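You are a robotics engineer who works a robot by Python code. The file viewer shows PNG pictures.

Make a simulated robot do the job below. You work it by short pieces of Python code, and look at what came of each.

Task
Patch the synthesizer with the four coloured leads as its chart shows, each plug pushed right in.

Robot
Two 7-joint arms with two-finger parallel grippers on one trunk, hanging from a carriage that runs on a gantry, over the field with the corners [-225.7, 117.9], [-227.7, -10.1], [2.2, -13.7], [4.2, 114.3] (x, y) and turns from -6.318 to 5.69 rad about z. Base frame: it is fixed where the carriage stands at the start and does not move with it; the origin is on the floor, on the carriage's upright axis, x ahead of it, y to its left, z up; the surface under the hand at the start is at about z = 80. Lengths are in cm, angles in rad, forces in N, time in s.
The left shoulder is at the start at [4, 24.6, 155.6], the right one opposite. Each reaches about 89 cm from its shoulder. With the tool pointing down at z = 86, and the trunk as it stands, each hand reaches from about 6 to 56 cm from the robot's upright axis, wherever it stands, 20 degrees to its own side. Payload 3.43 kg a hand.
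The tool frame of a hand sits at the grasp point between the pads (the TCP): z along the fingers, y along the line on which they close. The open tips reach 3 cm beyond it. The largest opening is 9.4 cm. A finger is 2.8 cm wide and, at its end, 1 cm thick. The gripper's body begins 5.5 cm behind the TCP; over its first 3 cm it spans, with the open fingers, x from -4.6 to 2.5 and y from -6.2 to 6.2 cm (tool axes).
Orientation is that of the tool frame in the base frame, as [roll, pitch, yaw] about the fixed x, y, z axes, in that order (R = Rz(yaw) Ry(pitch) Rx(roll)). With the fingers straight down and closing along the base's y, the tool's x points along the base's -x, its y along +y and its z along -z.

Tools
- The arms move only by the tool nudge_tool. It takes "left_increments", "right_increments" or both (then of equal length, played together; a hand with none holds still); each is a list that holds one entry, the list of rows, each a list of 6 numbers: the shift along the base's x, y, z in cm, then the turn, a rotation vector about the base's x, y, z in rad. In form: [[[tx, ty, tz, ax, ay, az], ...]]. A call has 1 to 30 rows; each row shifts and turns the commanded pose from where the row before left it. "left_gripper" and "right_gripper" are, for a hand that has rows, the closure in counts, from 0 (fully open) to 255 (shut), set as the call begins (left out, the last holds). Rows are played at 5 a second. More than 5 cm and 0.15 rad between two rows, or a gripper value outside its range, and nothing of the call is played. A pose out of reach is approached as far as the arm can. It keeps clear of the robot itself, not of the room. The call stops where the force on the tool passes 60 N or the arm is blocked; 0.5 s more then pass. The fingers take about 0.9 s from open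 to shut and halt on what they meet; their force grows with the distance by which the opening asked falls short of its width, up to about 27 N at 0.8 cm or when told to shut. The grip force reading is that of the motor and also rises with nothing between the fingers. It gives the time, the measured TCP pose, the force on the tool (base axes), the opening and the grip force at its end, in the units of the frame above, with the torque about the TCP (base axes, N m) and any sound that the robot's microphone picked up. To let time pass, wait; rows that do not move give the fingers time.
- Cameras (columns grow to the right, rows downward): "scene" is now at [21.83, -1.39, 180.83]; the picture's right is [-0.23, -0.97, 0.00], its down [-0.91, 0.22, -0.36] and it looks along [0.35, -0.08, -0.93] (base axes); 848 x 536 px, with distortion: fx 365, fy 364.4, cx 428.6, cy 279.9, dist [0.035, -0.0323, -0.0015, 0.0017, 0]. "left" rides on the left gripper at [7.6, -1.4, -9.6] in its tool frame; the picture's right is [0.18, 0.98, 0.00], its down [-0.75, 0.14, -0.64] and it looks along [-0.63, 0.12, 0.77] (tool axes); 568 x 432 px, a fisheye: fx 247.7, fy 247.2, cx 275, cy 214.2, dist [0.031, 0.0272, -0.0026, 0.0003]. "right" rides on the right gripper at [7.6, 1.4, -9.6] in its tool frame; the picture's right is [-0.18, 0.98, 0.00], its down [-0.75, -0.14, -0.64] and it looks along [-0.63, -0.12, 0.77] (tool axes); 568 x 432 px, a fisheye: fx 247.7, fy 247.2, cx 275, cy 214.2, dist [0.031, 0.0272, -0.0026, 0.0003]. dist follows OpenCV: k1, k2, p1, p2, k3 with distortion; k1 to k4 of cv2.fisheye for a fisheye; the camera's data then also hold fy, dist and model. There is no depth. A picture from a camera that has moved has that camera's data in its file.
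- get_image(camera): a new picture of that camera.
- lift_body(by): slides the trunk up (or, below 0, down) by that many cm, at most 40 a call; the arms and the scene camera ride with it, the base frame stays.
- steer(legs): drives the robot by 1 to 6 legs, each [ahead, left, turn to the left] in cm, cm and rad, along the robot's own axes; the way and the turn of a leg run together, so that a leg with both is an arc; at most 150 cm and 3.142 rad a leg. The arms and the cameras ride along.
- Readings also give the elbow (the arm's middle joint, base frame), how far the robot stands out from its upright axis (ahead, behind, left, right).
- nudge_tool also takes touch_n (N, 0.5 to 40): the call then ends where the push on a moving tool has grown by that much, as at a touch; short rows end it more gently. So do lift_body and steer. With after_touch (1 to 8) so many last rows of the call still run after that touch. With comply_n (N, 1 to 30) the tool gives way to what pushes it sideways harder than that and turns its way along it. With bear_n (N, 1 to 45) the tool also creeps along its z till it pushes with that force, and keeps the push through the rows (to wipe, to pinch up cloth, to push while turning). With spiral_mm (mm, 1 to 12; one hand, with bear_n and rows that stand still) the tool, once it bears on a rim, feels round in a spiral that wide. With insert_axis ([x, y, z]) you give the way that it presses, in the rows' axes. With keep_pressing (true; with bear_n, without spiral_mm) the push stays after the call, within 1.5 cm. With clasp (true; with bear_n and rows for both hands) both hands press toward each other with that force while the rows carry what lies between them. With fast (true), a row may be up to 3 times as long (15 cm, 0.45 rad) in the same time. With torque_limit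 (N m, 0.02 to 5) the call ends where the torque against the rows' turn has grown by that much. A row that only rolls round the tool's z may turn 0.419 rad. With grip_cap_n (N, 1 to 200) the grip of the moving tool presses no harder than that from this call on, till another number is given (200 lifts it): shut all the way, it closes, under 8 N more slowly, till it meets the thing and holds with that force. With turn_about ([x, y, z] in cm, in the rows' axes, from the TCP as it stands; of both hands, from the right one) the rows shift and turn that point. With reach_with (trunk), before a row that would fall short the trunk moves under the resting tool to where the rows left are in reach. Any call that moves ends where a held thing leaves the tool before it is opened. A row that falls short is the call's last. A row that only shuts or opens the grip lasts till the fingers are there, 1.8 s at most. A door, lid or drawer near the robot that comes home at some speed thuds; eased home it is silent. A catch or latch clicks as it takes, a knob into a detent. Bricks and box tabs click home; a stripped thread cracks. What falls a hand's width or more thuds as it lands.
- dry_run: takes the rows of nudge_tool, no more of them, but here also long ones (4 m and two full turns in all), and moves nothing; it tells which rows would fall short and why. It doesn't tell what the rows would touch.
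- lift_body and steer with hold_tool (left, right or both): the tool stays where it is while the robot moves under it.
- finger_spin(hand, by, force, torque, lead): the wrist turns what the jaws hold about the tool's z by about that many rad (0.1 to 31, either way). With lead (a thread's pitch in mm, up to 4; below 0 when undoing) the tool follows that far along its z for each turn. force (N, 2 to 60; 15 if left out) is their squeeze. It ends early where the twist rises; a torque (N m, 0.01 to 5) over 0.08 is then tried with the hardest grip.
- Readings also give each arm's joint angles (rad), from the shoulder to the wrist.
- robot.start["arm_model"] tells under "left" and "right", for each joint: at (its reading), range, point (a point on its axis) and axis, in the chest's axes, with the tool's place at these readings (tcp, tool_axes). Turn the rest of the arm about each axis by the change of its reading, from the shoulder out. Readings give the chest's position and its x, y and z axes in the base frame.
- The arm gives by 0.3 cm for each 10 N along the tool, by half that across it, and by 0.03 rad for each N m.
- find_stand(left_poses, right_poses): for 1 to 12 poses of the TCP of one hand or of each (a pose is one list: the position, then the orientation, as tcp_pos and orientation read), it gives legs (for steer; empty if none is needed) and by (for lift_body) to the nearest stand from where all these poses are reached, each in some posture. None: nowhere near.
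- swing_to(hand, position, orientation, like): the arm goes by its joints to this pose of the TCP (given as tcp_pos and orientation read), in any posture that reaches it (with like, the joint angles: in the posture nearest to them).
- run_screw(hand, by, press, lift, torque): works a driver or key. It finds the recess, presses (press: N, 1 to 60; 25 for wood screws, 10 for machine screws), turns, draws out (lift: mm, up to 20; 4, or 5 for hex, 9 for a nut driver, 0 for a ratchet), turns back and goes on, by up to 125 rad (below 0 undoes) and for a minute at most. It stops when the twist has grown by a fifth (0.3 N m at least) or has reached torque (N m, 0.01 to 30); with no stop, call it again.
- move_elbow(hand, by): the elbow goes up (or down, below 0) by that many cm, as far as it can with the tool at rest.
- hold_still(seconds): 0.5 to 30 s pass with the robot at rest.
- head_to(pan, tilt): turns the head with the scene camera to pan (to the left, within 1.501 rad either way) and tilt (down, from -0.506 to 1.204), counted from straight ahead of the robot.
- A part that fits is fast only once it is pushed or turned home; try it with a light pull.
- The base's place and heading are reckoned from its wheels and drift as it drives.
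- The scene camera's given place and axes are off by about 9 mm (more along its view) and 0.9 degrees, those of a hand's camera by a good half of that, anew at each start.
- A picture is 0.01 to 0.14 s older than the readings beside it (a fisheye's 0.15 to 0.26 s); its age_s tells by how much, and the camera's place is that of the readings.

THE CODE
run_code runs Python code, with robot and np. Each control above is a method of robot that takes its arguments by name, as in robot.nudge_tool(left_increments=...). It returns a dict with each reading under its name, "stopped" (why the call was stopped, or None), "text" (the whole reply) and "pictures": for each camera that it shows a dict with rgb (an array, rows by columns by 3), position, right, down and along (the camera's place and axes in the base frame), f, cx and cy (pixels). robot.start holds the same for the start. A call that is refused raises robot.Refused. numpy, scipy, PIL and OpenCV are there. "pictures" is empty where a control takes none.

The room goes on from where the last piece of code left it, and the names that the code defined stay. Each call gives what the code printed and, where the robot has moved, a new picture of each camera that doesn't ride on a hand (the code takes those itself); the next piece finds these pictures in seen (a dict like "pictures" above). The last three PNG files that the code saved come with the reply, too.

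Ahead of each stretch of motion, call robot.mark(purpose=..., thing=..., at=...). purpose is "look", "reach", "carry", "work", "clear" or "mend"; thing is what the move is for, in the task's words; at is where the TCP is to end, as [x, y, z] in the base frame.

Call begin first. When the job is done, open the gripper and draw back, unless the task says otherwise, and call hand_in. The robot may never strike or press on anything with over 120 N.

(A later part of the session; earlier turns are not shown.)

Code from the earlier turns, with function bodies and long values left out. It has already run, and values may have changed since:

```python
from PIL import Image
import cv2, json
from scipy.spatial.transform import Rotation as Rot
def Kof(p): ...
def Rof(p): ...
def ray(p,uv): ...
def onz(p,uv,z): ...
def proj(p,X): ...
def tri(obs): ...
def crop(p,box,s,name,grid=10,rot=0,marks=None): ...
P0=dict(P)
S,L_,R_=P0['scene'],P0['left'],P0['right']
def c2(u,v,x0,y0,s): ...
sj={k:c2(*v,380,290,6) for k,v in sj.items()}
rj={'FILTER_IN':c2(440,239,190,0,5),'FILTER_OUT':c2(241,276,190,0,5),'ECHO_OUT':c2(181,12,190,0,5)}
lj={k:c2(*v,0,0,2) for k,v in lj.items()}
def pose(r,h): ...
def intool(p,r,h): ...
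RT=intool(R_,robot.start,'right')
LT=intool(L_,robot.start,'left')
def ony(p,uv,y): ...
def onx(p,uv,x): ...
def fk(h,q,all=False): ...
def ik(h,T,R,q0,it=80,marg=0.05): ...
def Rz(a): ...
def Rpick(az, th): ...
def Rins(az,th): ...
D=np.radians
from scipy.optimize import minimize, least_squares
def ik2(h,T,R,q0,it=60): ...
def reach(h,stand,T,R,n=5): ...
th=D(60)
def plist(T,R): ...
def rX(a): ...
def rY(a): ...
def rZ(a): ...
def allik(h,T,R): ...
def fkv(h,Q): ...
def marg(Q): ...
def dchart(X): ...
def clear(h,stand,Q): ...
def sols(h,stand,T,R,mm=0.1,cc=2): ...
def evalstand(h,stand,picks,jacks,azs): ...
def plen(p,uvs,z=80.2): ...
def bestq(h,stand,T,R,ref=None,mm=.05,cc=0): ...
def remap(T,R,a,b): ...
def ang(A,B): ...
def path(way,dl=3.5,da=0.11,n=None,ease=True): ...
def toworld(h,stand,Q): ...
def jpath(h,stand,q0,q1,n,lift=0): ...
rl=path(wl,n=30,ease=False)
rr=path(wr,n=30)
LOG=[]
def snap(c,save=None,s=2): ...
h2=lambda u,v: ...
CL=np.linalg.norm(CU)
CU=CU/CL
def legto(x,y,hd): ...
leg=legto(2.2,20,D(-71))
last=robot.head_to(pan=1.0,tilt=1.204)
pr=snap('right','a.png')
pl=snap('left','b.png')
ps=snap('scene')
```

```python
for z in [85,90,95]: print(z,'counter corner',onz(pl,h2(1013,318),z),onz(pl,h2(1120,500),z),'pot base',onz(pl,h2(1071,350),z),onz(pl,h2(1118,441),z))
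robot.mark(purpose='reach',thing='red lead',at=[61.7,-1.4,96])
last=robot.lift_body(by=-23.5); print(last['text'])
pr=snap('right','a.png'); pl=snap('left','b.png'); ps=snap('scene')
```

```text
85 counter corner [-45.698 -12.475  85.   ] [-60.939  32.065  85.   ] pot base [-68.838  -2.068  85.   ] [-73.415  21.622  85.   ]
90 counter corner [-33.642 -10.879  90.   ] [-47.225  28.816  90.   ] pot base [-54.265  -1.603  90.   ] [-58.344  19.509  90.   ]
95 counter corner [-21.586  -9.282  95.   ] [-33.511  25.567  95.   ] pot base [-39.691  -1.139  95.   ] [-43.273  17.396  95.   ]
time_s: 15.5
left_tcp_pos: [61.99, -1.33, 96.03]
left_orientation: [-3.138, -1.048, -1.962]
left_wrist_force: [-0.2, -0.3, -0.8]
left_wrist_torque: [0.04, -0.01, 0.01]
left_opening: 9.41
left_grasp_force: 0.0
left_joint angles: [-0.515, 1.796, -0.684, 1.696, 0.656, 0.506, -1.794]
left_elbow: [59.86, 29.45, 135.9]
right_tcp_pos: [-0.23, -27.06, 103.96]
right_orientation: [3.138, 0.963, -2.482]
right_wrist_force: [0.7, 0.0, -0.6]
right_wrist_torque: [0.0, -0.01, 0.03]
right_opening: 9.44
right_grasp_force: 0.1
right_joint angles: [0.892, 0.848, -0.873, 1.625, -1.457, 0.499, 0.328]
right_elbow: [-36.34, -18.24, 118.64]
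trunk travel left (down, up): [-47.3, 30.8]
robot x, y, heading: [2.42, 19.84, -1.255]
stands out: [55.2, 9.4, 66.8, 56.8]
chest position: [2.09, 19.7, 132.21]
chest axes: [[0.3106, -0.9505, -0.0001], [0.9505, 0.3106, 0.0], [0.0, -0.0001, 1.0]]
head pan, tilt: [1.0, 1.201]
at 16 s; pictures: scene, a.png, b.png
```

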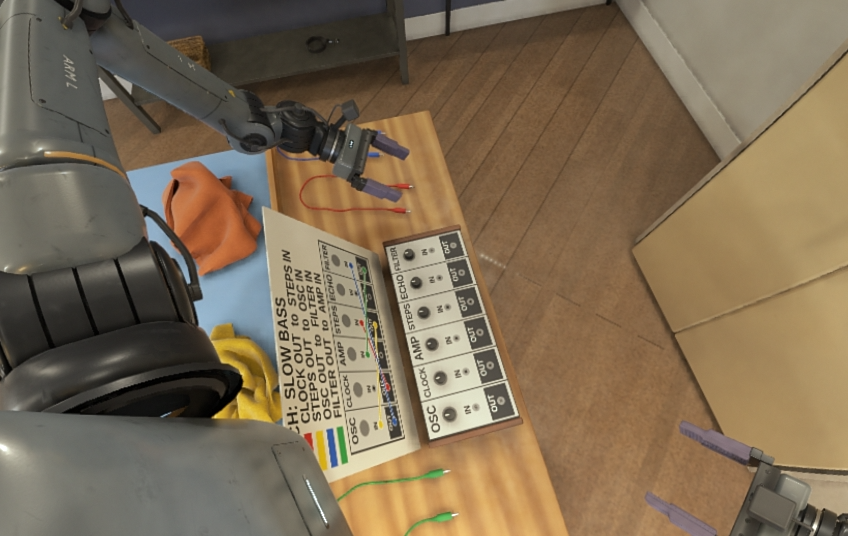

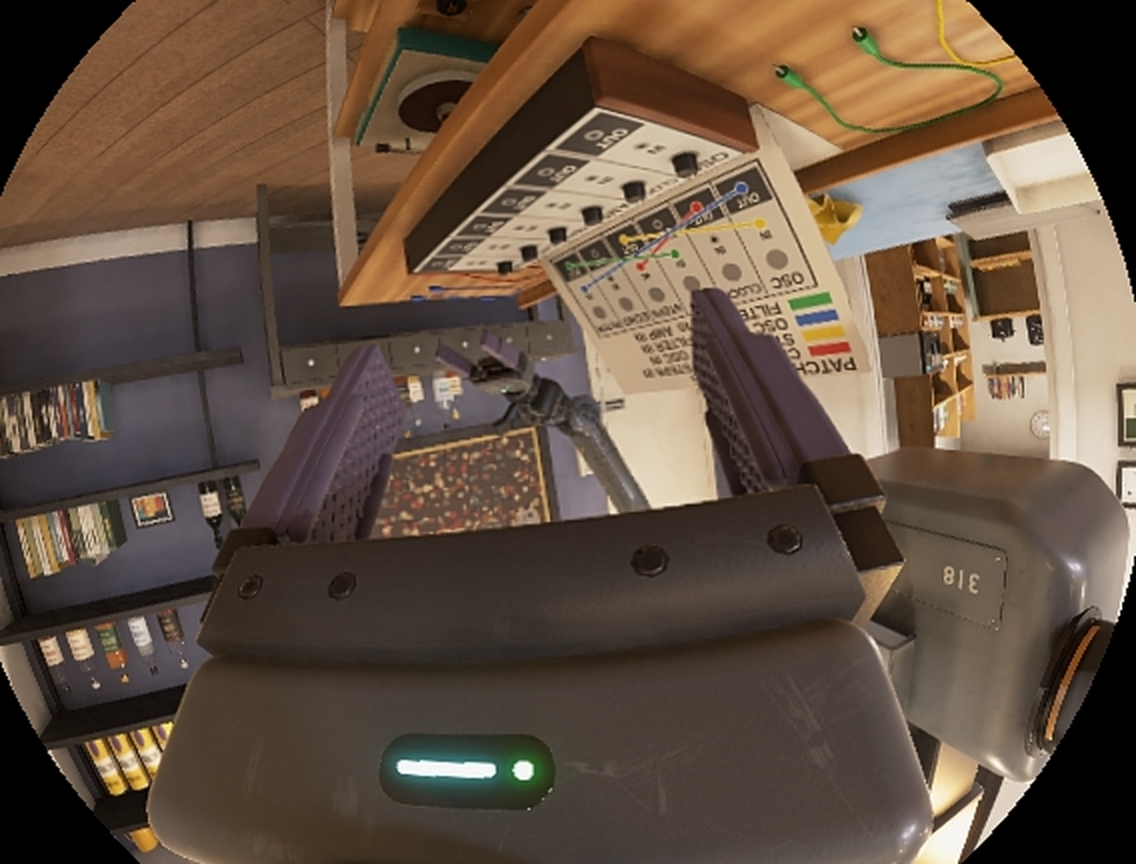

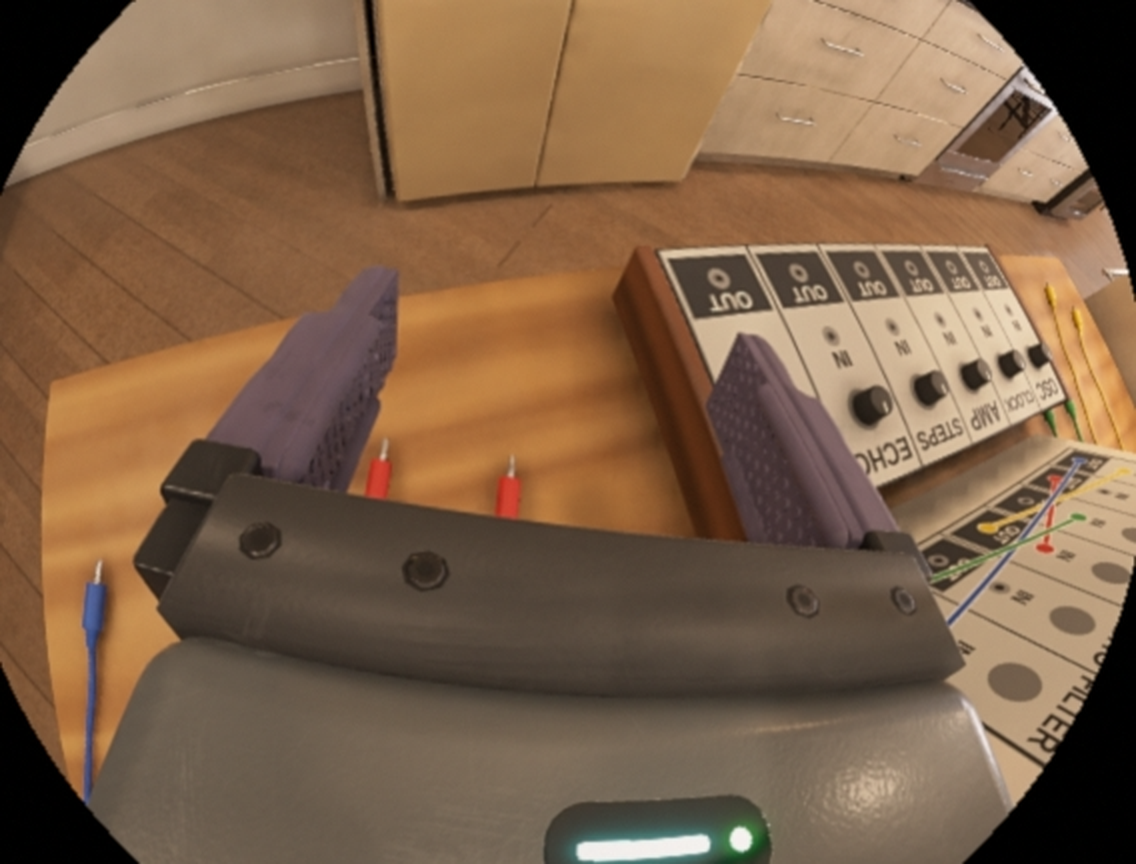

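```python
print(onz(pl,h2(512,455),80.5),onz(pl,h2(510,477),80.5),onz(pl,h2(386,439),80.5),onz(pl,h2(381,461),80.5))
print(onz(pl,h2(100,560),80.5),onz(pl,h2(96,583),80.5),onz(pl,h2(92,628),80.5))
MOD=['OSC','CLOCK','AMP','STEPS','ECHO','FILTER']
for p in LOG: print(p['id'],p['cam'],p['position'])
for p in LOG:
    if p['cam']!='scene':
        h=p['cam']; r=p['r']; Rc=np.array(r['chest axes']).T; pp,RRm=fkv(h,np.array(r[h+'_joint angles'])); Tm=Rc@pp[0,4]+r['chest position']; T,R=pose(r,h)
        nom=LT if h=='left' else RT
        print(h,'T read-model',T-Tm,'cam-implied - model',p['position']-R@nom['position']-Tm,'rot',Rot.from_matrix(Rc@RRm[0]@R.T).as_rotvec(),Rot.from_matrix(Rof(p)@(R@Rof(nom)).T).as_rotvec())
crop(pl,(330,115,530,200),7,'a.png')
crop(pl,(140,120,230,250),9,'b.png')
crop(pr,(200,40,380,145),7,'c.png')
```

```text
[60.776 -4.956 80.5  ] [61.233 -3.729 80.5  ] [67.609 -7.604 80.5  ] [68.137 -6.382 80.5  ]
[87.084 -4.369 80.5  ] [87.552 -3.044 80.5  ] [88.255 -0.443 80.5  ]
0 right [ 46.62 -28.96 126.84]
1 left [ 36.21  54.21 130.92]
2 scene [ 21.83  -1.39 180.82]
3 right [-10.72 -33.51 126.85]
4 left [ 65.12   2.2  130.96]
5 scene [ 12.9    2.93 180.85]
6 right [-10.78 -33.59 103.54]
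7 left [ 65.12   2.25 107.67]
8 scene [ 12.9    2.93 157.43]
right T read-model [-0.005  0.035 -0.03 ] cam-implied - model [ 0.144 -0.173 -0.063] rot [ 0.    -0.001  0.002] [ 0.001 -0.001  0.002]
left T read-model [0.023 0.012 0.039] cam-implied - model [0.173 0.015 0.031] rot [-0.001  0.     0.   ] [-0.002 -0.003  0.   ]
right T read-model [-0.13   0.028  0.195] cam-implied - model [-0.052 -0.03   0.089] rot [-0.     0.002 -0.   ] [-0.002  0.002  0.003]
left T read-model [-0.284 -0.033  0.058] cam-implied - model [ 0.098 -0.074  0.178] rot [0.001 0.001 0.002] [-0.    -0.001  0.004]
right T read-model [ 0.069  0.001 -0.184] cam-implied - model [ 0.016 -0.117  0.15 ] rot [-0.002  0.002 -0.001] [-0.002  0.001  0.003]
left T read-model [ 0.03  -0.013 -0.018] cam-implied - model [ 0.172 -0.098  0.242] rot [ 0.002 -0.002  0.003] [-0.001  0.     0.003]
at 16 s; pictures: a.png, b.png, c.png
```

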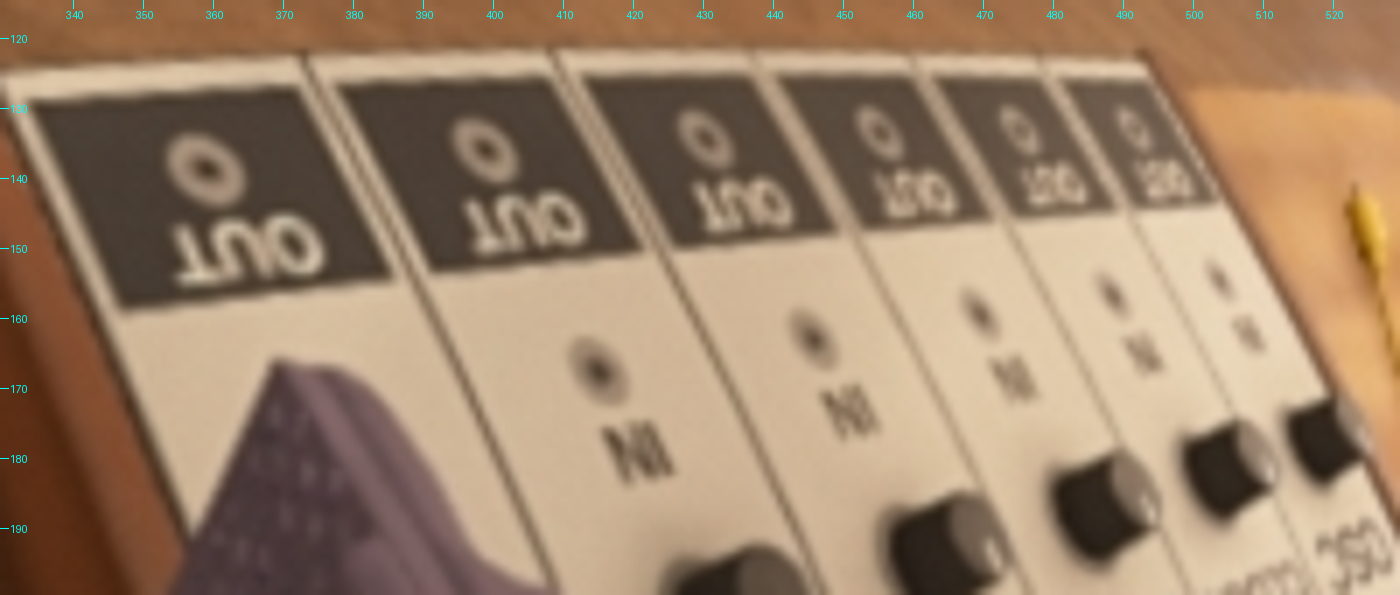

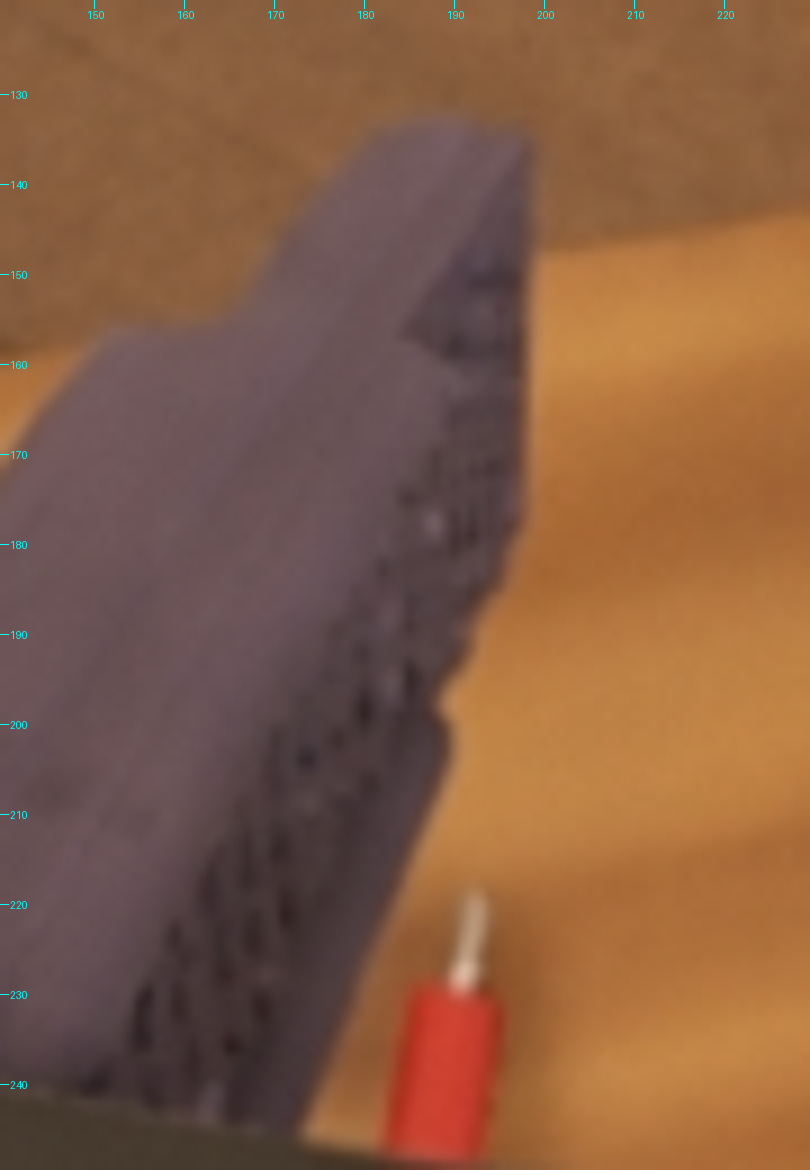

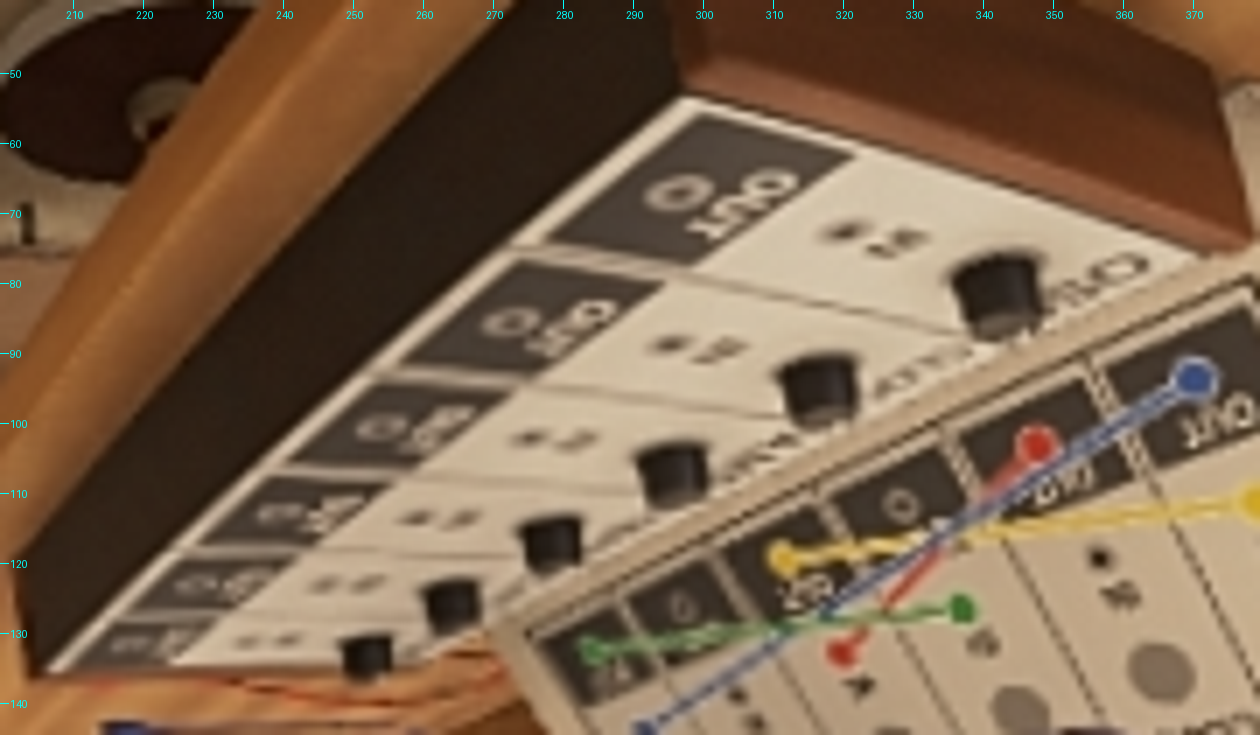

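```python
def mountR(s):
    a=np.arcsin(.1843); t=D(40); r=np.array([s*np.sin(a),np.cos(a),0]); al=np.array([-np.cos(a)*np.sin(t),s*np.sin(a)*np.sin(t),np.cos(t)])
    return np.array([r,np.cross(al,r),al]).T
MR={'left':mountR(1),'right':mountR(-1)}; MT={'left':np.array([7.6,-1.42,-9.62]),'right':np.array([7.6,1.42,-9.62])}
def tcp_of(p):
    R=Rot.from_matrix(Rof(p)@MR[p['cam']].T).as_matrix(); return p['position']-R@MT[p['cam']],R
for c in P0: P0[c].update(cam=c,id='s'+c,stand=0,r=robot.start)
for p in LOG: p['stand']=0 if p['id']<3 else 1
STAND=1
def snap(c,save=None,s=2,n=3):
    ps_=[robot.get_image(camera=c)['pictures'][c] for i in range(n)]; p=ps_[-1]
    p['rgb']=np.mean([q['rgb'].astype(float) for q in ps_],0).round().astype(np.uint8)
    p['r']={k:v for k,v in last.items() if k!='pictures'}; p['cam']=c; p['id']=len(LOG); p['stand']=STAND; LOG.append(p)
    if save:
        im=Image.fromarray(p['rgb']); im.resize((im.width*s,im.height*s),Image.LANCZOS).save(save)
    return p
CAL={c:np.zeros(6) for c in ['left','right','scene']}
def cal(p,e=None):
    e=CAL[p['cam']] if e is None else e; R=Rof(p); q=dict(p); q['position']=p['position']+R@e[:3]; R2=R@cv2.Rodrigues(e[3:])[0]
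    q['right'],q['down'],q['along']=R2.T; return q
def refine(p,uv,z=84.6,rad=1.0,mask=None):
    X=onz(p,uv,z); J=np.array([(proj(p,X+d)-proj(p,X-d))/.6 for d in ([.3,0,0],[0,.3,0])]).T; Ji=np.linalg.inv(J)
    g=p['rgb'].astype(float).mean(2); w=int(np.abs(J).sum(1).max()*rad+4); u0,v0=int(round(uv[0])),int(round(uv[1]))
    if u0-w<0 or v0-w<0 or u0+w>=g.shape[1] or v0+w>=g.shape[0]: return np.array(uv),0
    G=g[v0-w:v0+w+1,u0-w:u0+w+1]; ss=4; t=(np.arange((2*w+1)*ss)+.5)/ss-.5-w; U,V=np.meshgrid(t,t); t1=np.arange(-w,w+1); U1,V1=np.meshgrid(t1,t1)
    rr=lambda U,V,d:np.hypot(Ji[0,0]*(U-d[0])+Ji[0,1]*(V-d[1]),Ji[1,0]*(U-d[0])+Ji[1,1]*(V-d[1]))
    d=np.array([uv[0]-u0,uv[1]-v0])
    for it in range(2):
        m=rr(U1,V1,d)<rad
        def f(x):
            r=rr(U,V,x); B=[np.ones(m.sum())]
            for r0 in (.2,.36,.68):
                b=cv2.GaussianBlur(np.clip((r0-r)/.06+.5,0,1),(0,0),ss*.7); B.append(cv2.resize(b,G.shape[::-1],interpolation=cv2.INTER_AREA)[m])
            B=np.array(B).T; return B@np.linalg.lstsq(B,G[m],rcond=None)[0]-G[m]
        o=least_squares(lambda x:f(x-10),d+10,diff_step=.005); d=o.x-10
    return d+[u0,v0],1-o.fun.var()/G[m].var()
OBS=[]
def addobs(p,dic,thr=.7):
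    for k,uv in dic.items():
        u,s=refine(p,uv); ok=s>thr and np.linalg.norm(u-uv)<4
        print(p['id'],k,u.round(1),(u-uv).round(1),round(s,2),'' if ok else 'X',end=' | ')
        if ok: OBS.append((p,k,u))
    print()
addobs(S,sj); addobs(L_,lj); addobs(R_,rj)
addobs(LOG[7],{k:c2(*v,330,115,7) for k,v in dict(FILTER_OUT=(206,170),ECHO_OUT=(485,150),STEPS_OUT=(705,138),AMP_OUT=(880,132),CLOCK_OUT=(1021,130),OSC_OUT=(1133,130),ECHO_IN=(598,371),STEPS_IN=(813,339),AMP_IN=(981,314),CLOCK_IN=(1113,296),OSC_IN=(1220,280)).items()})
addobs(LOG[6],{k:c2(*v,200,40,7) for k,v in dict(OSC_OUT=(679,192),CLOCK_OUT=(511,323),AMP_OUT=(383,428),STEPS_OUT=(280,514),OSC_IN=(846,231),CLOCK_IN=(669,344),AMP_IN=(529,438),STEPS_IN=(415,517)).items()})
addobs(LOG[4],{k:h2(*v) for k,v in dict(FILTER_OUT=(611,417),ECHO_OUT=(668,404),FILTER_IN=(626,462),ECHO_IN=(684,448),CLOCK_OUT=(806,376),OSC_OUT=(841,368),OSC_IN=(856,402)).items()})
addobs(LOG[3],{k:h2(*v) for k,v in dict(FILTER_OUT=(419,108),ECHO_OUT=(435,78),STEPS_OUT=(454,44),FILTER_IN=(451,112),ECHO_IN=(470,85),STEPS_IN=(492,54),AMP_IN=(519,21)).items()})
addobs(LOG[8],dict(FILTER_OUT=(453,244),FILTER_IN=(432,250),ECHO_OUT=(461,272),ECHO_IN=(440,278),STEPS_OUT=(470,301),STEPS_IN=(447,307),AMP_OUT=(480,332),AMP_IN=(456,338),CLOCK_OUT=(491,366),CLOCK_IN=(466,372),OSC_OUT=(502,401),OSC_IN=(476,407)))
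```

```text
sscene FILTER_IN [427.2 318.9] [-0.2 -0.1] 0.99  | sscene FILTER_OUT [444.7 315. ] [-0.  0.] 0.94  | sscene ECHO_IN [432.7 343. ] [ 0.1 -0. ] 0.99  | sscene ECHO_OUT [450.6 338.9] [-0.1 -0.1] 0.94  | sscene STEPS_IN [438.7 368.3] [-0. -0.] 0.98  | sscene STEPS_OUT [457.1 364. ] [ 0.1 -0.1] 0.96  | sscene AMP_IN [444.9 394.9] [ 0.  -0.3] 0.99  | sscene AMP_OUT [463.8 390.4] [ 0.1 -0.1] 0.94  | sscene CLOCK_IN [451.4 423.1] [ 0.1 -0.1] 0.99  | sscene CLOCK_OUT [470.8 418.4] [-0.  0.] 0.96  | sscene OSC_IN [458.4 452.9] [-0.1 -0.3] 0.98  | sscene OSC_OUT [478.3 447.9] [-0.2  0.1] 0.98  | 
sleft AMP_IN [85.2 33.6] [-0.3  0.1] 0.99  | sleft AMP_OUT [57.5 35.4] [-0.5 -0.1] 0.94  | sleft STEPS_IN [88.4 82.7] [-0.1  0.2] 0.99  | sleft STEPS_OUT [62.4 82.5] [-0.1 -0. ] 0.94  | sleft ECHO_IN [ 93.8 126.8] [0.3 0.3] 0.99  | sleft ECHO_OUT [ 69.5 124.9] [-0.   0.4] 0.95  | sleft FILTER_IN [100.6 165. ] [0.1 0. ] 0.99  | sleft FILTER_OUT [ 77.7 161.9] [-0.3 -0.1] 0.95  | 
sright FILTER_IN [277.5  47.4] [-0.   0.1] 0.98  | sright FILTER_OUT [237.9  54.9] [0.2 0.2] 0.95  | sright ECHO_OUT [225.7   1.9] [0. 0.] 0 X | 
7 FILTER_OUT [359.  138.8] [ 0. -0.] 0.87  | 7 ECHO_OUT [398.9 136. ] [0.1 0.1] 0.91  | 7 STEPS_OUT [430.4 134.4] [0.1 0.2] 0.94  | 7 AMP_OUT [455.2 133.6] [0.  0.2] 0.93  | 7 CLOCK_OUT [475.3 133.2] [-0.1  0.1] 0.95  | 7 OSC_OUT [491.5 133.1] [ 0.2 -0. ] 0.94  | 7 ECHO_IN [415.  167.6] [0.1 0.1] 0.98  | 7 STEPS_IN [445.7 163. ] [0.  0.1] 0.99  | 7 AMP_IN [469.5 159.5] [-0.1  0.1] 0.99  | 7 CLOCK_IN [488.5 156.8] [-0.  0.] 0.98  | 7 OSC_IN [503.8 154.6] [-0.   0.1] 0.98  | 
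6 OSC_OUT [296.6  67.1] [0.1 0.2] 0.9  | 6 CLOCK_OUT [272.7  85.5] [ 0.2 -0.1] 0.94  | 6 AMP_OUT [254.1 100.6] [-0.2 -0. ] 0.94  | 6 STEPS_OUT [239.5 112.7] [-0.  -0.2] 0.87  | 6 OSC_IN [320.3  72.6] [-0.   0.1] 0.94  | 6 CLOCK_IN [295.3  88.7] [0.2 0.1] 0.95  | 6 AMP_IN [275.3 102.2] [0.2 0.1] 0.95  | 6 STEPS_IN [259.2 113.6] [0.4 0.2] 0.91  | 
4 FILTER_OUT [305.1 208.3] [0.1 0.3] 0.96  | 4 ECHO_OUT [333.9 202.3] [0.4 0.8] 0.95  | 4 FILTER_IN [312.4 230.9] [-0.1  0.4] 0.99  | 4 ECHO_IN [341.5 223.6] [0.  0.1] 0.99  | 4 CLOCK_OUT [402.5 187.9] [-0.   0.4] 0.97  | 4 OSC_OUT [420.2 184.3] [0.2 0.8] 0.93  | 4 OSC_IN [427.4 201. ] [-0.1  0.5] 0.98  | 
3 FILTER_OUT [209.4  53.9] [0.4 0.4] 0.82  | 3 ECHO_OUT [217.7  40.1] [0.7 1.6] 0.86  | 3 STEPS_OUT [226.3  20.6] [-0.2 -0.9] 0.38 X | 3 FILTER_IN [225.3  55.5] [0.3 0. ] 0.95  | 3 ECHO_IN [234.7  42.6] [0.2 0.6] 0.95  | 3 STEPS_IN [246.   27.8] [0.5 1.3] 0.96  | 3 AMP_IN [259.3  11. ] [0.3 1. ] 0.98  | 
8 FILTER_OUT [452.8 244.9] [-0.2  0.9] 0.98  | 8 FILTER_IN [431.2 249.9] [-0.8 -0.1] 0.99  | 8 ECHO_OUT [461.1 272.1] [0.1 0.1] 0.98  | 8 ECHO_IN [439.  277.4] [-1.  -0.6] 0.99  | 8 STEPS_OUT [470.  301.1] [0.  0.1] 0.97  | 8 STEPS_IN [447.2 306.6] [ 0.2 -0.4] 0.99  | 8 AMP_OUT [479.4 331.9] [-0.6 -0.1] 0.97  | 8 AMP_IN [456.  337.7] [-0.  -0.3] 0.99  | 8 CLOCK_OUT [489.6 364.9] [-1.4 -1.1] 0.97  | 8 CLOCK_IN [465.4 371.1] [-0.6 -0.9] 0.99  | 8 OSC_OUT [500.5 400.3] [-1.5 -0.7] 0.96  | 8 OSC_IN [475.5 406.8] [-0.5 -0.2] 0.98  |
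at 16 s; pictures: none, as the robot has not moved
```

```python
FOBS=[('left',4.7,1,c2(270,100,340,155,9)),('left',4.7,-1,c2(116,432,340,155,9)),('left',-4.7,1,c2(535,133,140,120,9)),('left',-4.7,-1,c2(524,520,140,120,9)),
      ('right',-4.7,1,c2(712,114,110,160,9)),('right',-4.7,-1,c2(845,410,110,160,9)),('right',4.7,1,c2(142,95,330,135,9)),('right',4.7,-1,c2(147,440,330,135,9))]
def toolcam(h,e=None):
    q=dict(P0[h]); q['position']=MT[h]; q['right'],q['down'],q['along']=MR[h].T; return cal(q,e)
def jackpos(k,g,d):
    m,io=k.split('_'); loc=np.array([(MOD.index(m)-2.5)*g[1],(.5 if io=='IN' else -.5)*g[2],0])
    return Rz(d[2])@loc+[d[0],d[1],g[0]]
BX=None
def BA(verbose=True):
    global GRID,SYN,FW,BX,COV
    ns=max(p['stand'] for p,_,_ in OBS)+1
    x0=np.r_[np.zeros(18),84.6,6.8,4.9,1.25,3.0,np.tile([30,-9.1,0],ns)]
    if BX is not None: x0[:len(BX)]=BX
    grp={}
    for p,k,u in OBS: grp.setdefault(p['id'],(p,[],[])); grp[p['id']][1].append(k); grp[p['id']][2].append(u)
    def res(x,rep=False):
        E=dict(left=x[:6],right=x[6:12],scene=x[12:18]); g=x[18:21]; out=[]
        for i,(p,ks,us) in grp.items():
            d=x[23+3*p['stand']:26+3*p['stand']]
            e=(proj(cal(p,E[p['cam']]),[jackpos(k,g,d) for k in ks])-np.array(us)).reshape(-1,2); out.append(e.ravel()/.3)
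            if rep: print(i,p['cam'],len(ks),e.mean(0).round(2),e.std(0).round(2),end=' | ')
        for h,y,sx,u in FOBS:
            e=proj(toolcam(h,E[h]),[sx*x[21],y,x[22]])-u; out.append(e/.8)
            if rep: print(h,y,sx,e.round(1),end=' | ')
        for c in E: out.append(E[c]/(np.r_[[.35]*3,[.006]*3]*(1.8 if c=='scene' else 1)))
        out.append([(x[22]-3)/.04,(x[21]-1.3)/.2])
        return np.concatenate(out)
    o=least_squares(res,x0,loss='soft_l1',f_scale=2,x_scale='jac'); x=BX=o.x; COV=np.linalg.pinv(o.jac.T@o.jac); sd=np.sqrt(np.diag(COV))
    CAL.update(left=x[:6],right=x[6:12],scene=x[12:18]); GRID=x[18:21]; FW=x[21:23]; SYN=x[23:].reshape(-1,3)
    if verbose: res(x,True); print()
    print(CAL,'\ngrid',GRID,'finger',FW,'syn',SYN.tolist(),'\nsd',sd)
BA()
def JK(k): return jackpos(k,GRID,SYN[min(STAND,len(SYN)-1)])
```

```text
sscene scene 12 [0.01 0.03] [0.14 0.06] | sleft left 8 [-0.16 -0.01] [0.03 0.11] | sright right 2 [0.58 0.11] [0.21 0.01] | 7 left 11 [-0.19  0.11] [0.11 0.06] | 6 right 8 [-0.02 -0.02] [0.13 0.1 ] | 4 left 7 [ 0.76 -0.08] [0.1  0.11] | 3 right 6 [-0.08  0.01] [0.04 0.07] | 8 scene 12 [-0.01 -0.02] [0.09 0.05] | left 4.7 1 [-1.3 -0.3] | left 4.7 -1 [-0.6 -1. ] | left -4.7 1 [2.  0.1] | left -4.7 -1 [ 1.9 -0.8] | right -4.7 1 [-1.1 -0.5] | right -4.7 -1 [-0.8  0.3] | right 4.7 1 [-0.2 -0.3] | right 4.7 -1 [0.4 0.2] | 
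{'left': array([-0.454,  0.457,  0.785, -0.   ,  0.001, -0.009]), 'right': array([ 0.491,  0.075, -0.176, -0.008, -0.002, -0.001]), 'scene': array([-0.353, -1.39 ,  0.986, -0.003, -0.005,  0.009])} 
grid [85.748  6.601  4.796] finger [1.334 2.78 ] syn [[31.08541402679032, -8.320959919886317, -0.01891276808073896], [31.16235903422357, -8.164888354559672, -0.014542582520770661]] 
sd [0.041 0.059 0.067 0.001 0.001 0.001 0.044 0.059 0.089 0.002 0.002 0.002 0.269 0.219 0.189 0.003 0.003 0.002 0.068 0.01  0.016 0.021 0.089 0.047
 0.06  0.002 0.052 0.064 0.002]
at 16 s; pictures: none, as the robot has not moved
```

```python
def BA(verbose=True):
    global GRID,SYN,FW,BX,COV
    ns=max(p['stand'] for p,_,_ in OBS)+1
    x0=np.r_[np.zeros(18),84.6,6.8,4.9,1.25,3.0,0,np.tile([30,-9.1,0],ns)]
    if BX is not None: x0[:len(BX)]=BX
    grp={}
    for p,k,u in OBS: grp.setdefault(p['id'],(p,[],[])); grp[p['id']][1].append(k); grp[p['id']][2].append(u)
    n0=len(x0); x0=np.r_[x0,np.zeros(3*len(grp))]
    def res(x,rep=False):
        E=dict(left=x[:6],right=x[6:12],scene=x[12:18]); g=x[18:21]; out=[]
        for j,(i,(p,ks,us)) in enumerate(grp.items()):
            d=x[24+3*p['stand']:27+3*p['stand']]; dp=x[n0+3*j:n0+3*j+3]
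            e=(proj(cal(p,E[p['cam']]),np.array([jackpos(k,g,d) for k in ks])+dp)-np.array(us)).reshape(-1,2); out+= [e.ravel()/.15,dp/.04]
            if rep: print(i,p['cam'],len(ks),dp.round(2),e.std(0).round(2),end=' | ')
        for h,y,sx,u in FOBS:
            e=proj(toolcam(h,E[h]),[sx*x[21],y+np.sign(y)*x[23],x[22]])-u; out.append(e/.6)
            if rep: print(h,y,sx,e.round(1),end=' | ')
        for c in E: out.append(E[c]/(np.r_[[.35]*3,[.006]*3]*(1.8 if c=='scene' else 1)))
        out.append([(x[22]-3)/.06,(x[21]-1.3)/.2,x[23]/.08])
        return np.concatenate(out)
    o=least_squares(res,x0,loss='soft_l1',f_scale=2.5,x_scale='jac'); x=o.x; BX=x[:n0]; COV=np.linalg.pinv(o.jac.T@o.jac); sd=np.sqrt(np.diag(COV))
    CAL.update(left=x[:6],right=x[6:12],scene=x[12:18]); GRID=x[18:21]; FW=x[21:24]; SYN=x[24:n0].reshape(-1,3)
    if verbose: res(x,True); print('\nsd',sd[:n0])
    print(CAL,'\ngrid',GRID,'finger',FW,'syn',SYN.round(3).tolist())
BX=None; BA()
l7=cal(LOG[7]); s8=cal(LOG[8]); r0=cal(R_); l1=cal(LOG[1])
print('r1 front',tri([(l7,h2(510,477)),(r0,c2(604,672,190,0,5)),(l1,h2(716,215))]))
print('r2 front',tri([(l7,h2(381,461)),(r0,c2(553,858,190,0,5)),(l1,h2(698,184))]))
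print('b2 front',tri([(l7,h2(96,583)),(r0,c2(672,1207,190,0,5)),(l1,h2(614,121))]))
for nm,uv in dict(r1=(565,665),r1b=(604,672),r1e=(678,686),r1f=(715,694)).items(): print(nm,onz(r0,c2(*uv,190,0,5),81))
```

```text
sscene scene 12 [ 0.03 -0.01  0.01] [0.06 0.04] | sleft left 8 [ 0.03  0.04 -0.07] [0.06 0.05] | sright right 2 [-0.06 -0.03 -0.  ] [0.04 0.03] | 7 left 11 [-0.03  0.03  0.15] [0.04 0.04] | 6 right 8 [-0.   -0.    0.04] [0.05 0.07] | 4 left 7 [ 0.11 -0.07 -0.05] [0.06 0.09] | 3 right 6 [-0.01  0.02 -0.02] [0.05 0.05] | 8 scene 12 [-0.03  0.01 -0.01] [0.05 0.04] | left 4.7 1 [-0.7 -0.2] | left 4.7 -1 [-0.1 -0.5] | left -4.7 1 [0.2 0.3] | left -4.7 -1 [ 0.3 -0.1] | right -4.7 1 [-0.4 -0.5] | right -4.7 -1 [-0.4  0.1] | right 4.7 1 [ 0.  -0.1] | right 4.7 -1 [0.6 0.2] | 
sd [0.025 0.047 0.073 0.001 0.001 0.001 0.031 0.045 0.087 0.001 0.001 0.001 0.268 0.213 0.146 0.002 0.003 0.002 0.058 0.009 0.01  0.017 0.063 0.031
 0.059 0.054 0.002 0.045 0.057 0.001]
{'left': array([-0.439,  0.382,  0.825,  0.002,  0.001, -0.006]), 'right': array([ 0.467,  0.062, -0.39 , -0.006, -0.002, -0.002]), 'scene': array([-0.135, -1.063,  1.019, -0.002, -0.006,  0.01 ])} 
grid [85.569  6.609  4.807] finger [1.355 2.918 0.09 ] syn [[30.913, -8.376, -0.018], [31.003, -8.268, -0.016]]
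r1 front (array([61.619, -3.537, 81.016]), [0.13, 0.24, 0.19])
r2 front (array([68.228, -6.043, 80.779]), [0.08, 0.17, 0.15])
b2 front (array([86.519, -2.871, 80.785]), [0.26, 0.2, 0.1])
r1 [60.946 -4.782 81.   ]
r1b [61.375 -3.598 81.   ]
r1e [62.208 -1.307 81.   ]
r1f [62.656 -0.136 81.   ]
at 16 s; pictures: none, as the robot has not moved
```

```python
CT=np.array([-1.38,0,2.95])
def cur(h):
    p=robot.get_image(camera=h)['pictures'][h]; p['cam']=h; return tcp_of(p)
def brief(r,h):
    print('t',r['time_s'],'stopped',r['stopped'],'|',{k[len(h)+1:]:r[k] for k in r if k.startswith(h+'_')},'chest',r['chest position'])
    known=('time_s','left','right','trunk travel','robot x','stands out','chest','head pan')
    for l in r['text'].split('\n'):
        if not l.startswith(known): print('   >>',l)
def play(h,rows,grip=None,**kw):
    global last
    a={h+'_increments':[np.array(rows,float).tolist()]}
    if grip is not None: a[h+'_gripper']=int(grip)
    last=robot.nudge_tool(**a,**kw); brief(last,h); return last
def go(h,way,grip=None,dl=3.5,da=.11,dry=True,**kw):
    rows=path([cur(h)]+list(way),dl,da)
    if len(rows)>30:
        r2=path([cur(h)]+list(way),dl,da,n=30)
        if np.linalg.norm(r2[:,:3],axis=1).max()<4.95 and np.linalg.norm(r2[:,3:],axis=1).max()<.148: rows=r2
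    assert len(rows)<=30,len(rows)
    if dry:
        t=robot.dry_run(**{h+'_increments':[rows.tolist()]})['text']
        if not t.startswith('every row'): print('DRY:',t); raise RuntimeError('not in reach')
    return play(h,rows,grip,**kw)
def U(az): return np.array([np.cos(az),np.sin(az),0])
def pickpose(front,az,zc,back=1.7):
    R=Rpick(az,th); c=np.array([front[0],front[1],zc])-back*U(az); return c-R@CT,R
T,R=pickpose([61.6,-3.55],D(-110.2),83.5)
robot.mark(purpose='reach',thing='red lead, first plug',at=(T-[0,0,3]).tolist())
go('left',[(T,R)],grip=165)
pl=snap('left','a.png'); print(tcp_of(pl)[0],T,ang(tcp_of(pl)[1],R))
crop(pl,(220,120,340,240),9,'b.png')
```

```text
t 16.8 stopped None | {'tcp_pos': [62.65, -0.14, 86.02], 'orientation': [3.139, -1.05, -1.92], 'wrist_force': [0.2, -0.3, 0.3], 'wrist_torque': [0.01, -0.02, -0.01], 'opening': 3.34, 'grasp_force': 0.1, 'joint angles': [-0.443, 1.396, -0.517, 1.47, 0.239, 0.625, -2.115], 'elbow': [57.9, 34.67, 124.46]} chest [2.09, 19.7, 132.21]
[62.892 -0.185 86.154] [62.831 -0.204 86.17 ] 0.0036075488231055467
at 17 s; pictures: scene, a.png, b.png
```

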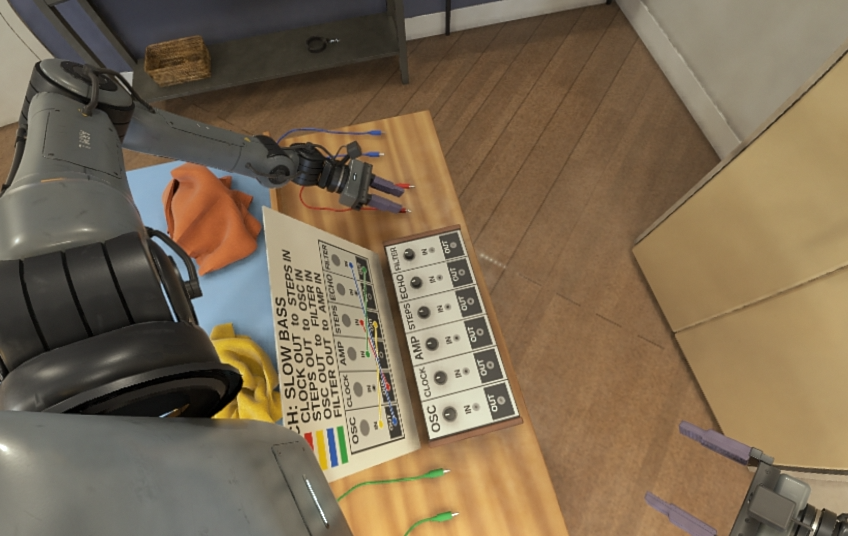

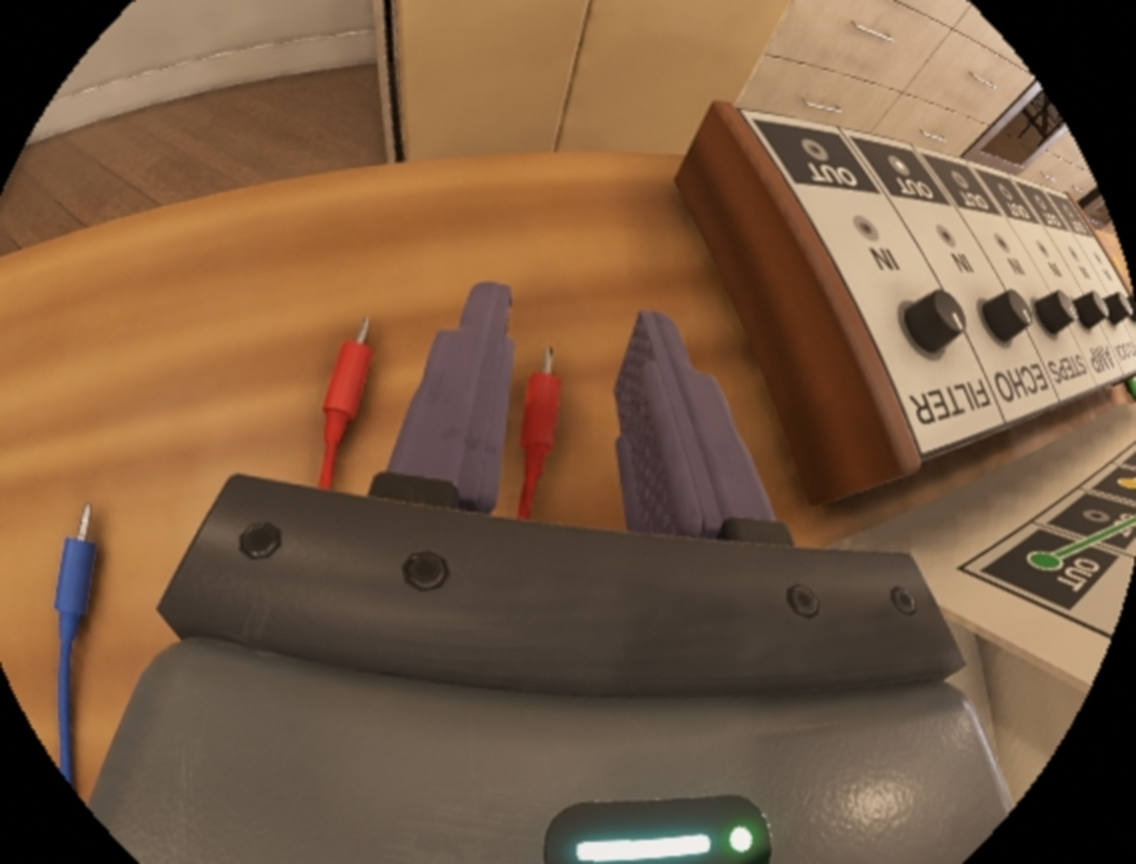

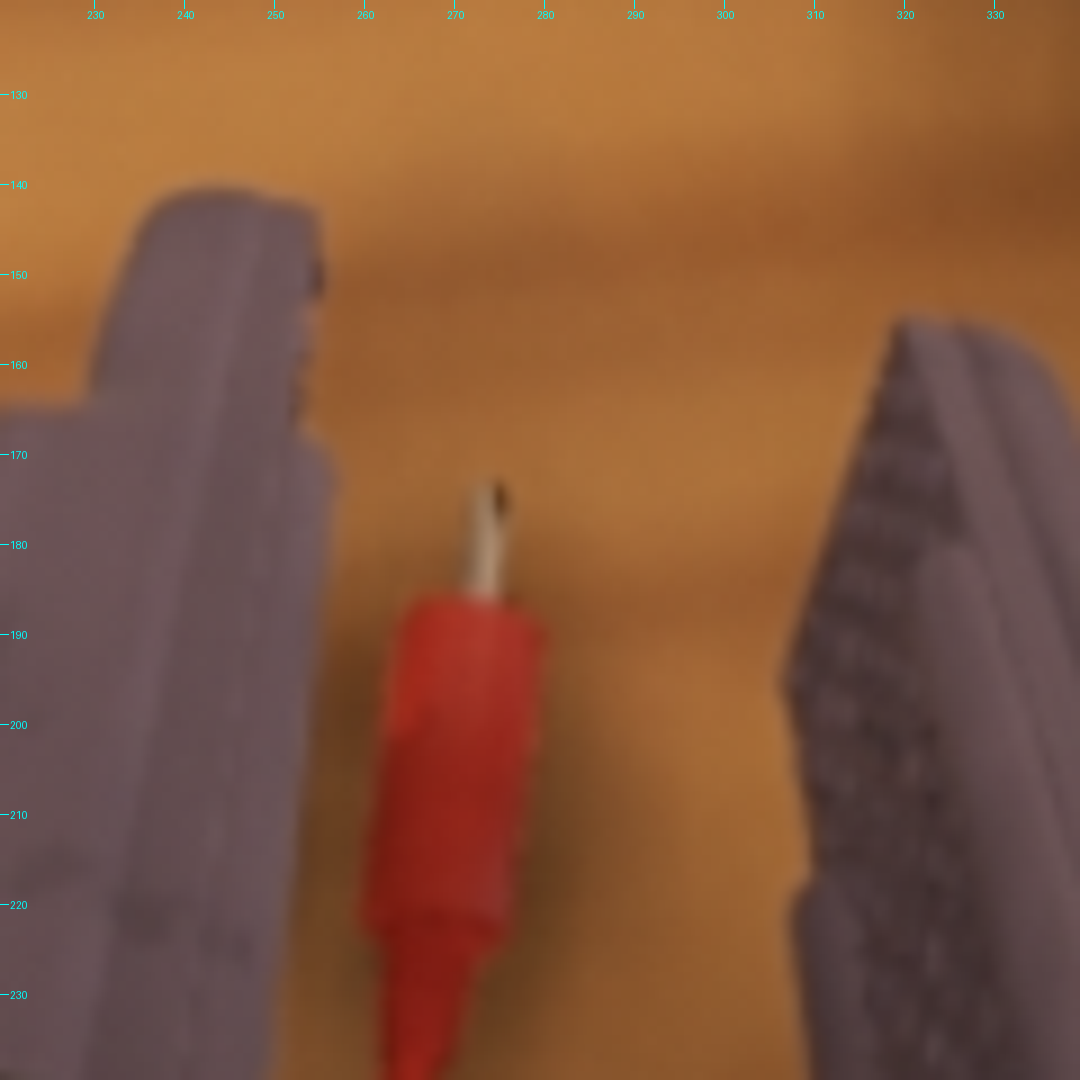

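```python
ALLJ=[m+'_'+io for m in MOD for io in ('IN','OUT')]
def autoobs(p,keys=None,thr=.8):
    c=cal(p); addobs(p,{k:proj(c,JK(k)) for k in (keys or ALLJ)},thr)
autoobs(pl,['FILTER_IN','FILTER_OUT','ECHO_IN','STEPS_IN','STEPS_OUT','AMP_IN','AMP_OUT','CLOCK_IN'])
FOBS+=[('left',1.66,1,c2(897,316,220,120,9)),('left',1.66,-1,c2(779,684,220,120,9)),('left',-1.66,1,c2(320,203,220,120,9))]
BA()
l9=cal(pl); l7=cal(LOG[7])
print(tri([(l9,c2(478,610,220,120,9)),(l7,h2(510,478))]), tri([(l9,h2(357,344)),(l7,h2(381,462))]))
for uv in [(490,478),(478,610),(433,930),(405,615),(548,635),(358,915),(510,930)]: print(onz(l9,c2(*uv,220,120,9),80.9))
def mountcheck(h):
    o=[]
    for p in LOG:
        if p['cam']==h:
            r=p['r']; T,R=tcp_of(p); Rc=np.array(r['chest axes']).T; pp,RRm=fkv(h,np.array(r[h+'_joint angles'])); Tm=Rc@pp[0,4]+r['chest position']
            o.append(np.r_[R.T@(pose(r,h)[0]-T),R.T@(Tm-T),Rot.from_matrix(R.T@pose(r,h)[1]).as_rotvec()])
    print(np.array(o)); print(np.mean(o,0),np.std(o,0))
mountcheck('left')
```

```text
9 FILTER_IN [432.5 113.7] [-1.8  2.2] 0.93  | 9 FILTER_OUT [406.9  74.4] [-1.7  2.1] 0.75 X | 9 ECHO_IN [478.7 116.8] [4.6 1. ] 0.2 X | 9 STEPS_IN [500.4 121. ] [-1.5  1.4] 0.97  | 9 STEPS_OUT [479.5  89.5] [-1.5  1.5] 0.84  | 9 AMP_IN [522.3 122.9] [-0.  0.] 0.01 X | 9 AMP_OUT [502.2  95.6] [-1.5  1.2] 0.84  | 9 CLOCK_IN [536.4 126.5] [-1.4  1. ] 0.95  | 
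sscene scene 12 [ 0.03 -0.    0.01] [0.06 0.04] | sleft left 8 [ 0.04  0.02 -0.03] [0.06 0.04] | sright right 2 [-0.07 -0.01 -0.  ] [0.01 0.03] | 7 left 11 [-0.04  0.03  0.27] [0.04 0.05] | 6 right 8 [ 0.01 -0.    0.06] [0.05 0.07] | 4 left 7 [ 0.06 -0.09 -0.01] [0.05 0.07] | 3 right 6 [-0.01  0.01 -0.02] [0.06 0.06] | 8 scene 12 [-0.03  0.   -0.01] [0.05 0.04] | 9 left 5 [ 0.01  0.02 -0.13] [0.06 0.06] | left 4.7 1 [-1.  -0.2] | left 4.7 -1 [-0.5 -0.1] | left -4.7 1 [0.1 0.4] | left -4.7 -1 [0.2 0.4] | right -4.7 1 [-0.4 -0.7] | right -4.7 -1 [-0.2  0.2] | right 4.7 1 [-0.  -0.3] | right 4.7 -1 [0.5 0.4] | left 1.66 1 [ 0.2 -0.1] | left 1.66 -1 [ 0.4 -1. ] | left -1.66 1 [-0.1  0.6] | 
sd [0.019 0.04  0.065 0.001 0.001 0.001 0.031 0.042 0.072 0.001 0.001 0.001 0.26  0.208 0.133 0.002 0.003 0.002 0.055 0.008 0.009 0.015 0.054 0.021
 0.051 0.051 0.001 0.038 0.051 0.001]
{'left': array([-0.434,  0.372,  0.743,  0.002,  0.001, -0.006]), 'right': array([ 0.461,  0.057, -0.475, -0.006, -0.001, -0.002]), 'scene': array([-0.224, -1.05 ,  0.913, -0.002, -0.005,  0.009])} 
grid [85.518  6.621  4.816] finger [1.379 2.949 0.119] syn [[30.845, -8.403, -0.017], [30.97, -8.266, -0.016]]
(array([61.617, -3.551, 80.295]), [0.02, 0.02]) (array([68.31 , -5.984, 80.616]), [0.0, 0.0])
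[61.403 -4.446 80.9  ]
[61.799 -3.294 80.9  ]
[62.794 -0.776 80.9  ]
[62.385 -3.353 80.9  ]
[61.298 -2.982 80.9  ]
[63.32  -1.002 80.9  ]
[62.22  -0.659 80.9  ]
[[-0.079  0.086 -0.146 -0.118  0.11  -0.136  0.    -0.003 -0.001]
 [-0.048  0.371  0.131 -0.167  0.12   0.041 -0.003  0.001  0.001]
 [-0.248  0.156  0.077 -0.233  0.189  0.067 -0.002 -0.001  0.001]
 [-0.097  0.242  0.103 -0.01   0.331  0.059 -0.    -0.    -0.   ]]
[-0.118  0.214  0.041 -0.132  0.187  0.008 -0.001 -0.001  0.   ] [0.077 0.107 0.11  0.081 0.088 0.083 0.001 0.001 0.001]
at 17 s; pictures: none, as the robot has not moved
```

```python
old=pl; pl=snap('left'); print(old['position'],pl['position'],old['age_s'],pl['age_s'])
autoobs(pl,['FILTER_IN','FILTER_OUT','ECHO_IN','STEPS_IN','STEPS_OUT','AMP_IN','AMP_OUT','CLOCK_IN'])
crop(pl,(220,120,340,240),9,'b.png')
```

```text
[65.81  3.61 97.53] [65.81  3.61 97.53] 0.244 0.244
10 FILTER_IN [432.5 113.6] [-0.9  1.2] 0.94  | 10 FILTER_OUT [406.9  74.4] [-0.8  1.1] 0.78 X | 10 ECHO_IN [472.5 117.5] [-0.7  0.9] 0.95  | 10 STEPS_IN [500.4 121. ] [-0.7  0.7] 0.97  | 10 STEPS_OUT [479.5  89.5] [-0.7  0.8] 0.85  | 10 AMP_IN [520.9 124.1] [-0.6  0.7] 0.95  | 10 AMP_OUT [502.2  95.6] [-0.7  0.6] 0.86  | 10 CLOCK_IN [536.3 126.5] [-0.7  0.5] 0.93  |
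at 17 s; pictures: b.png
```

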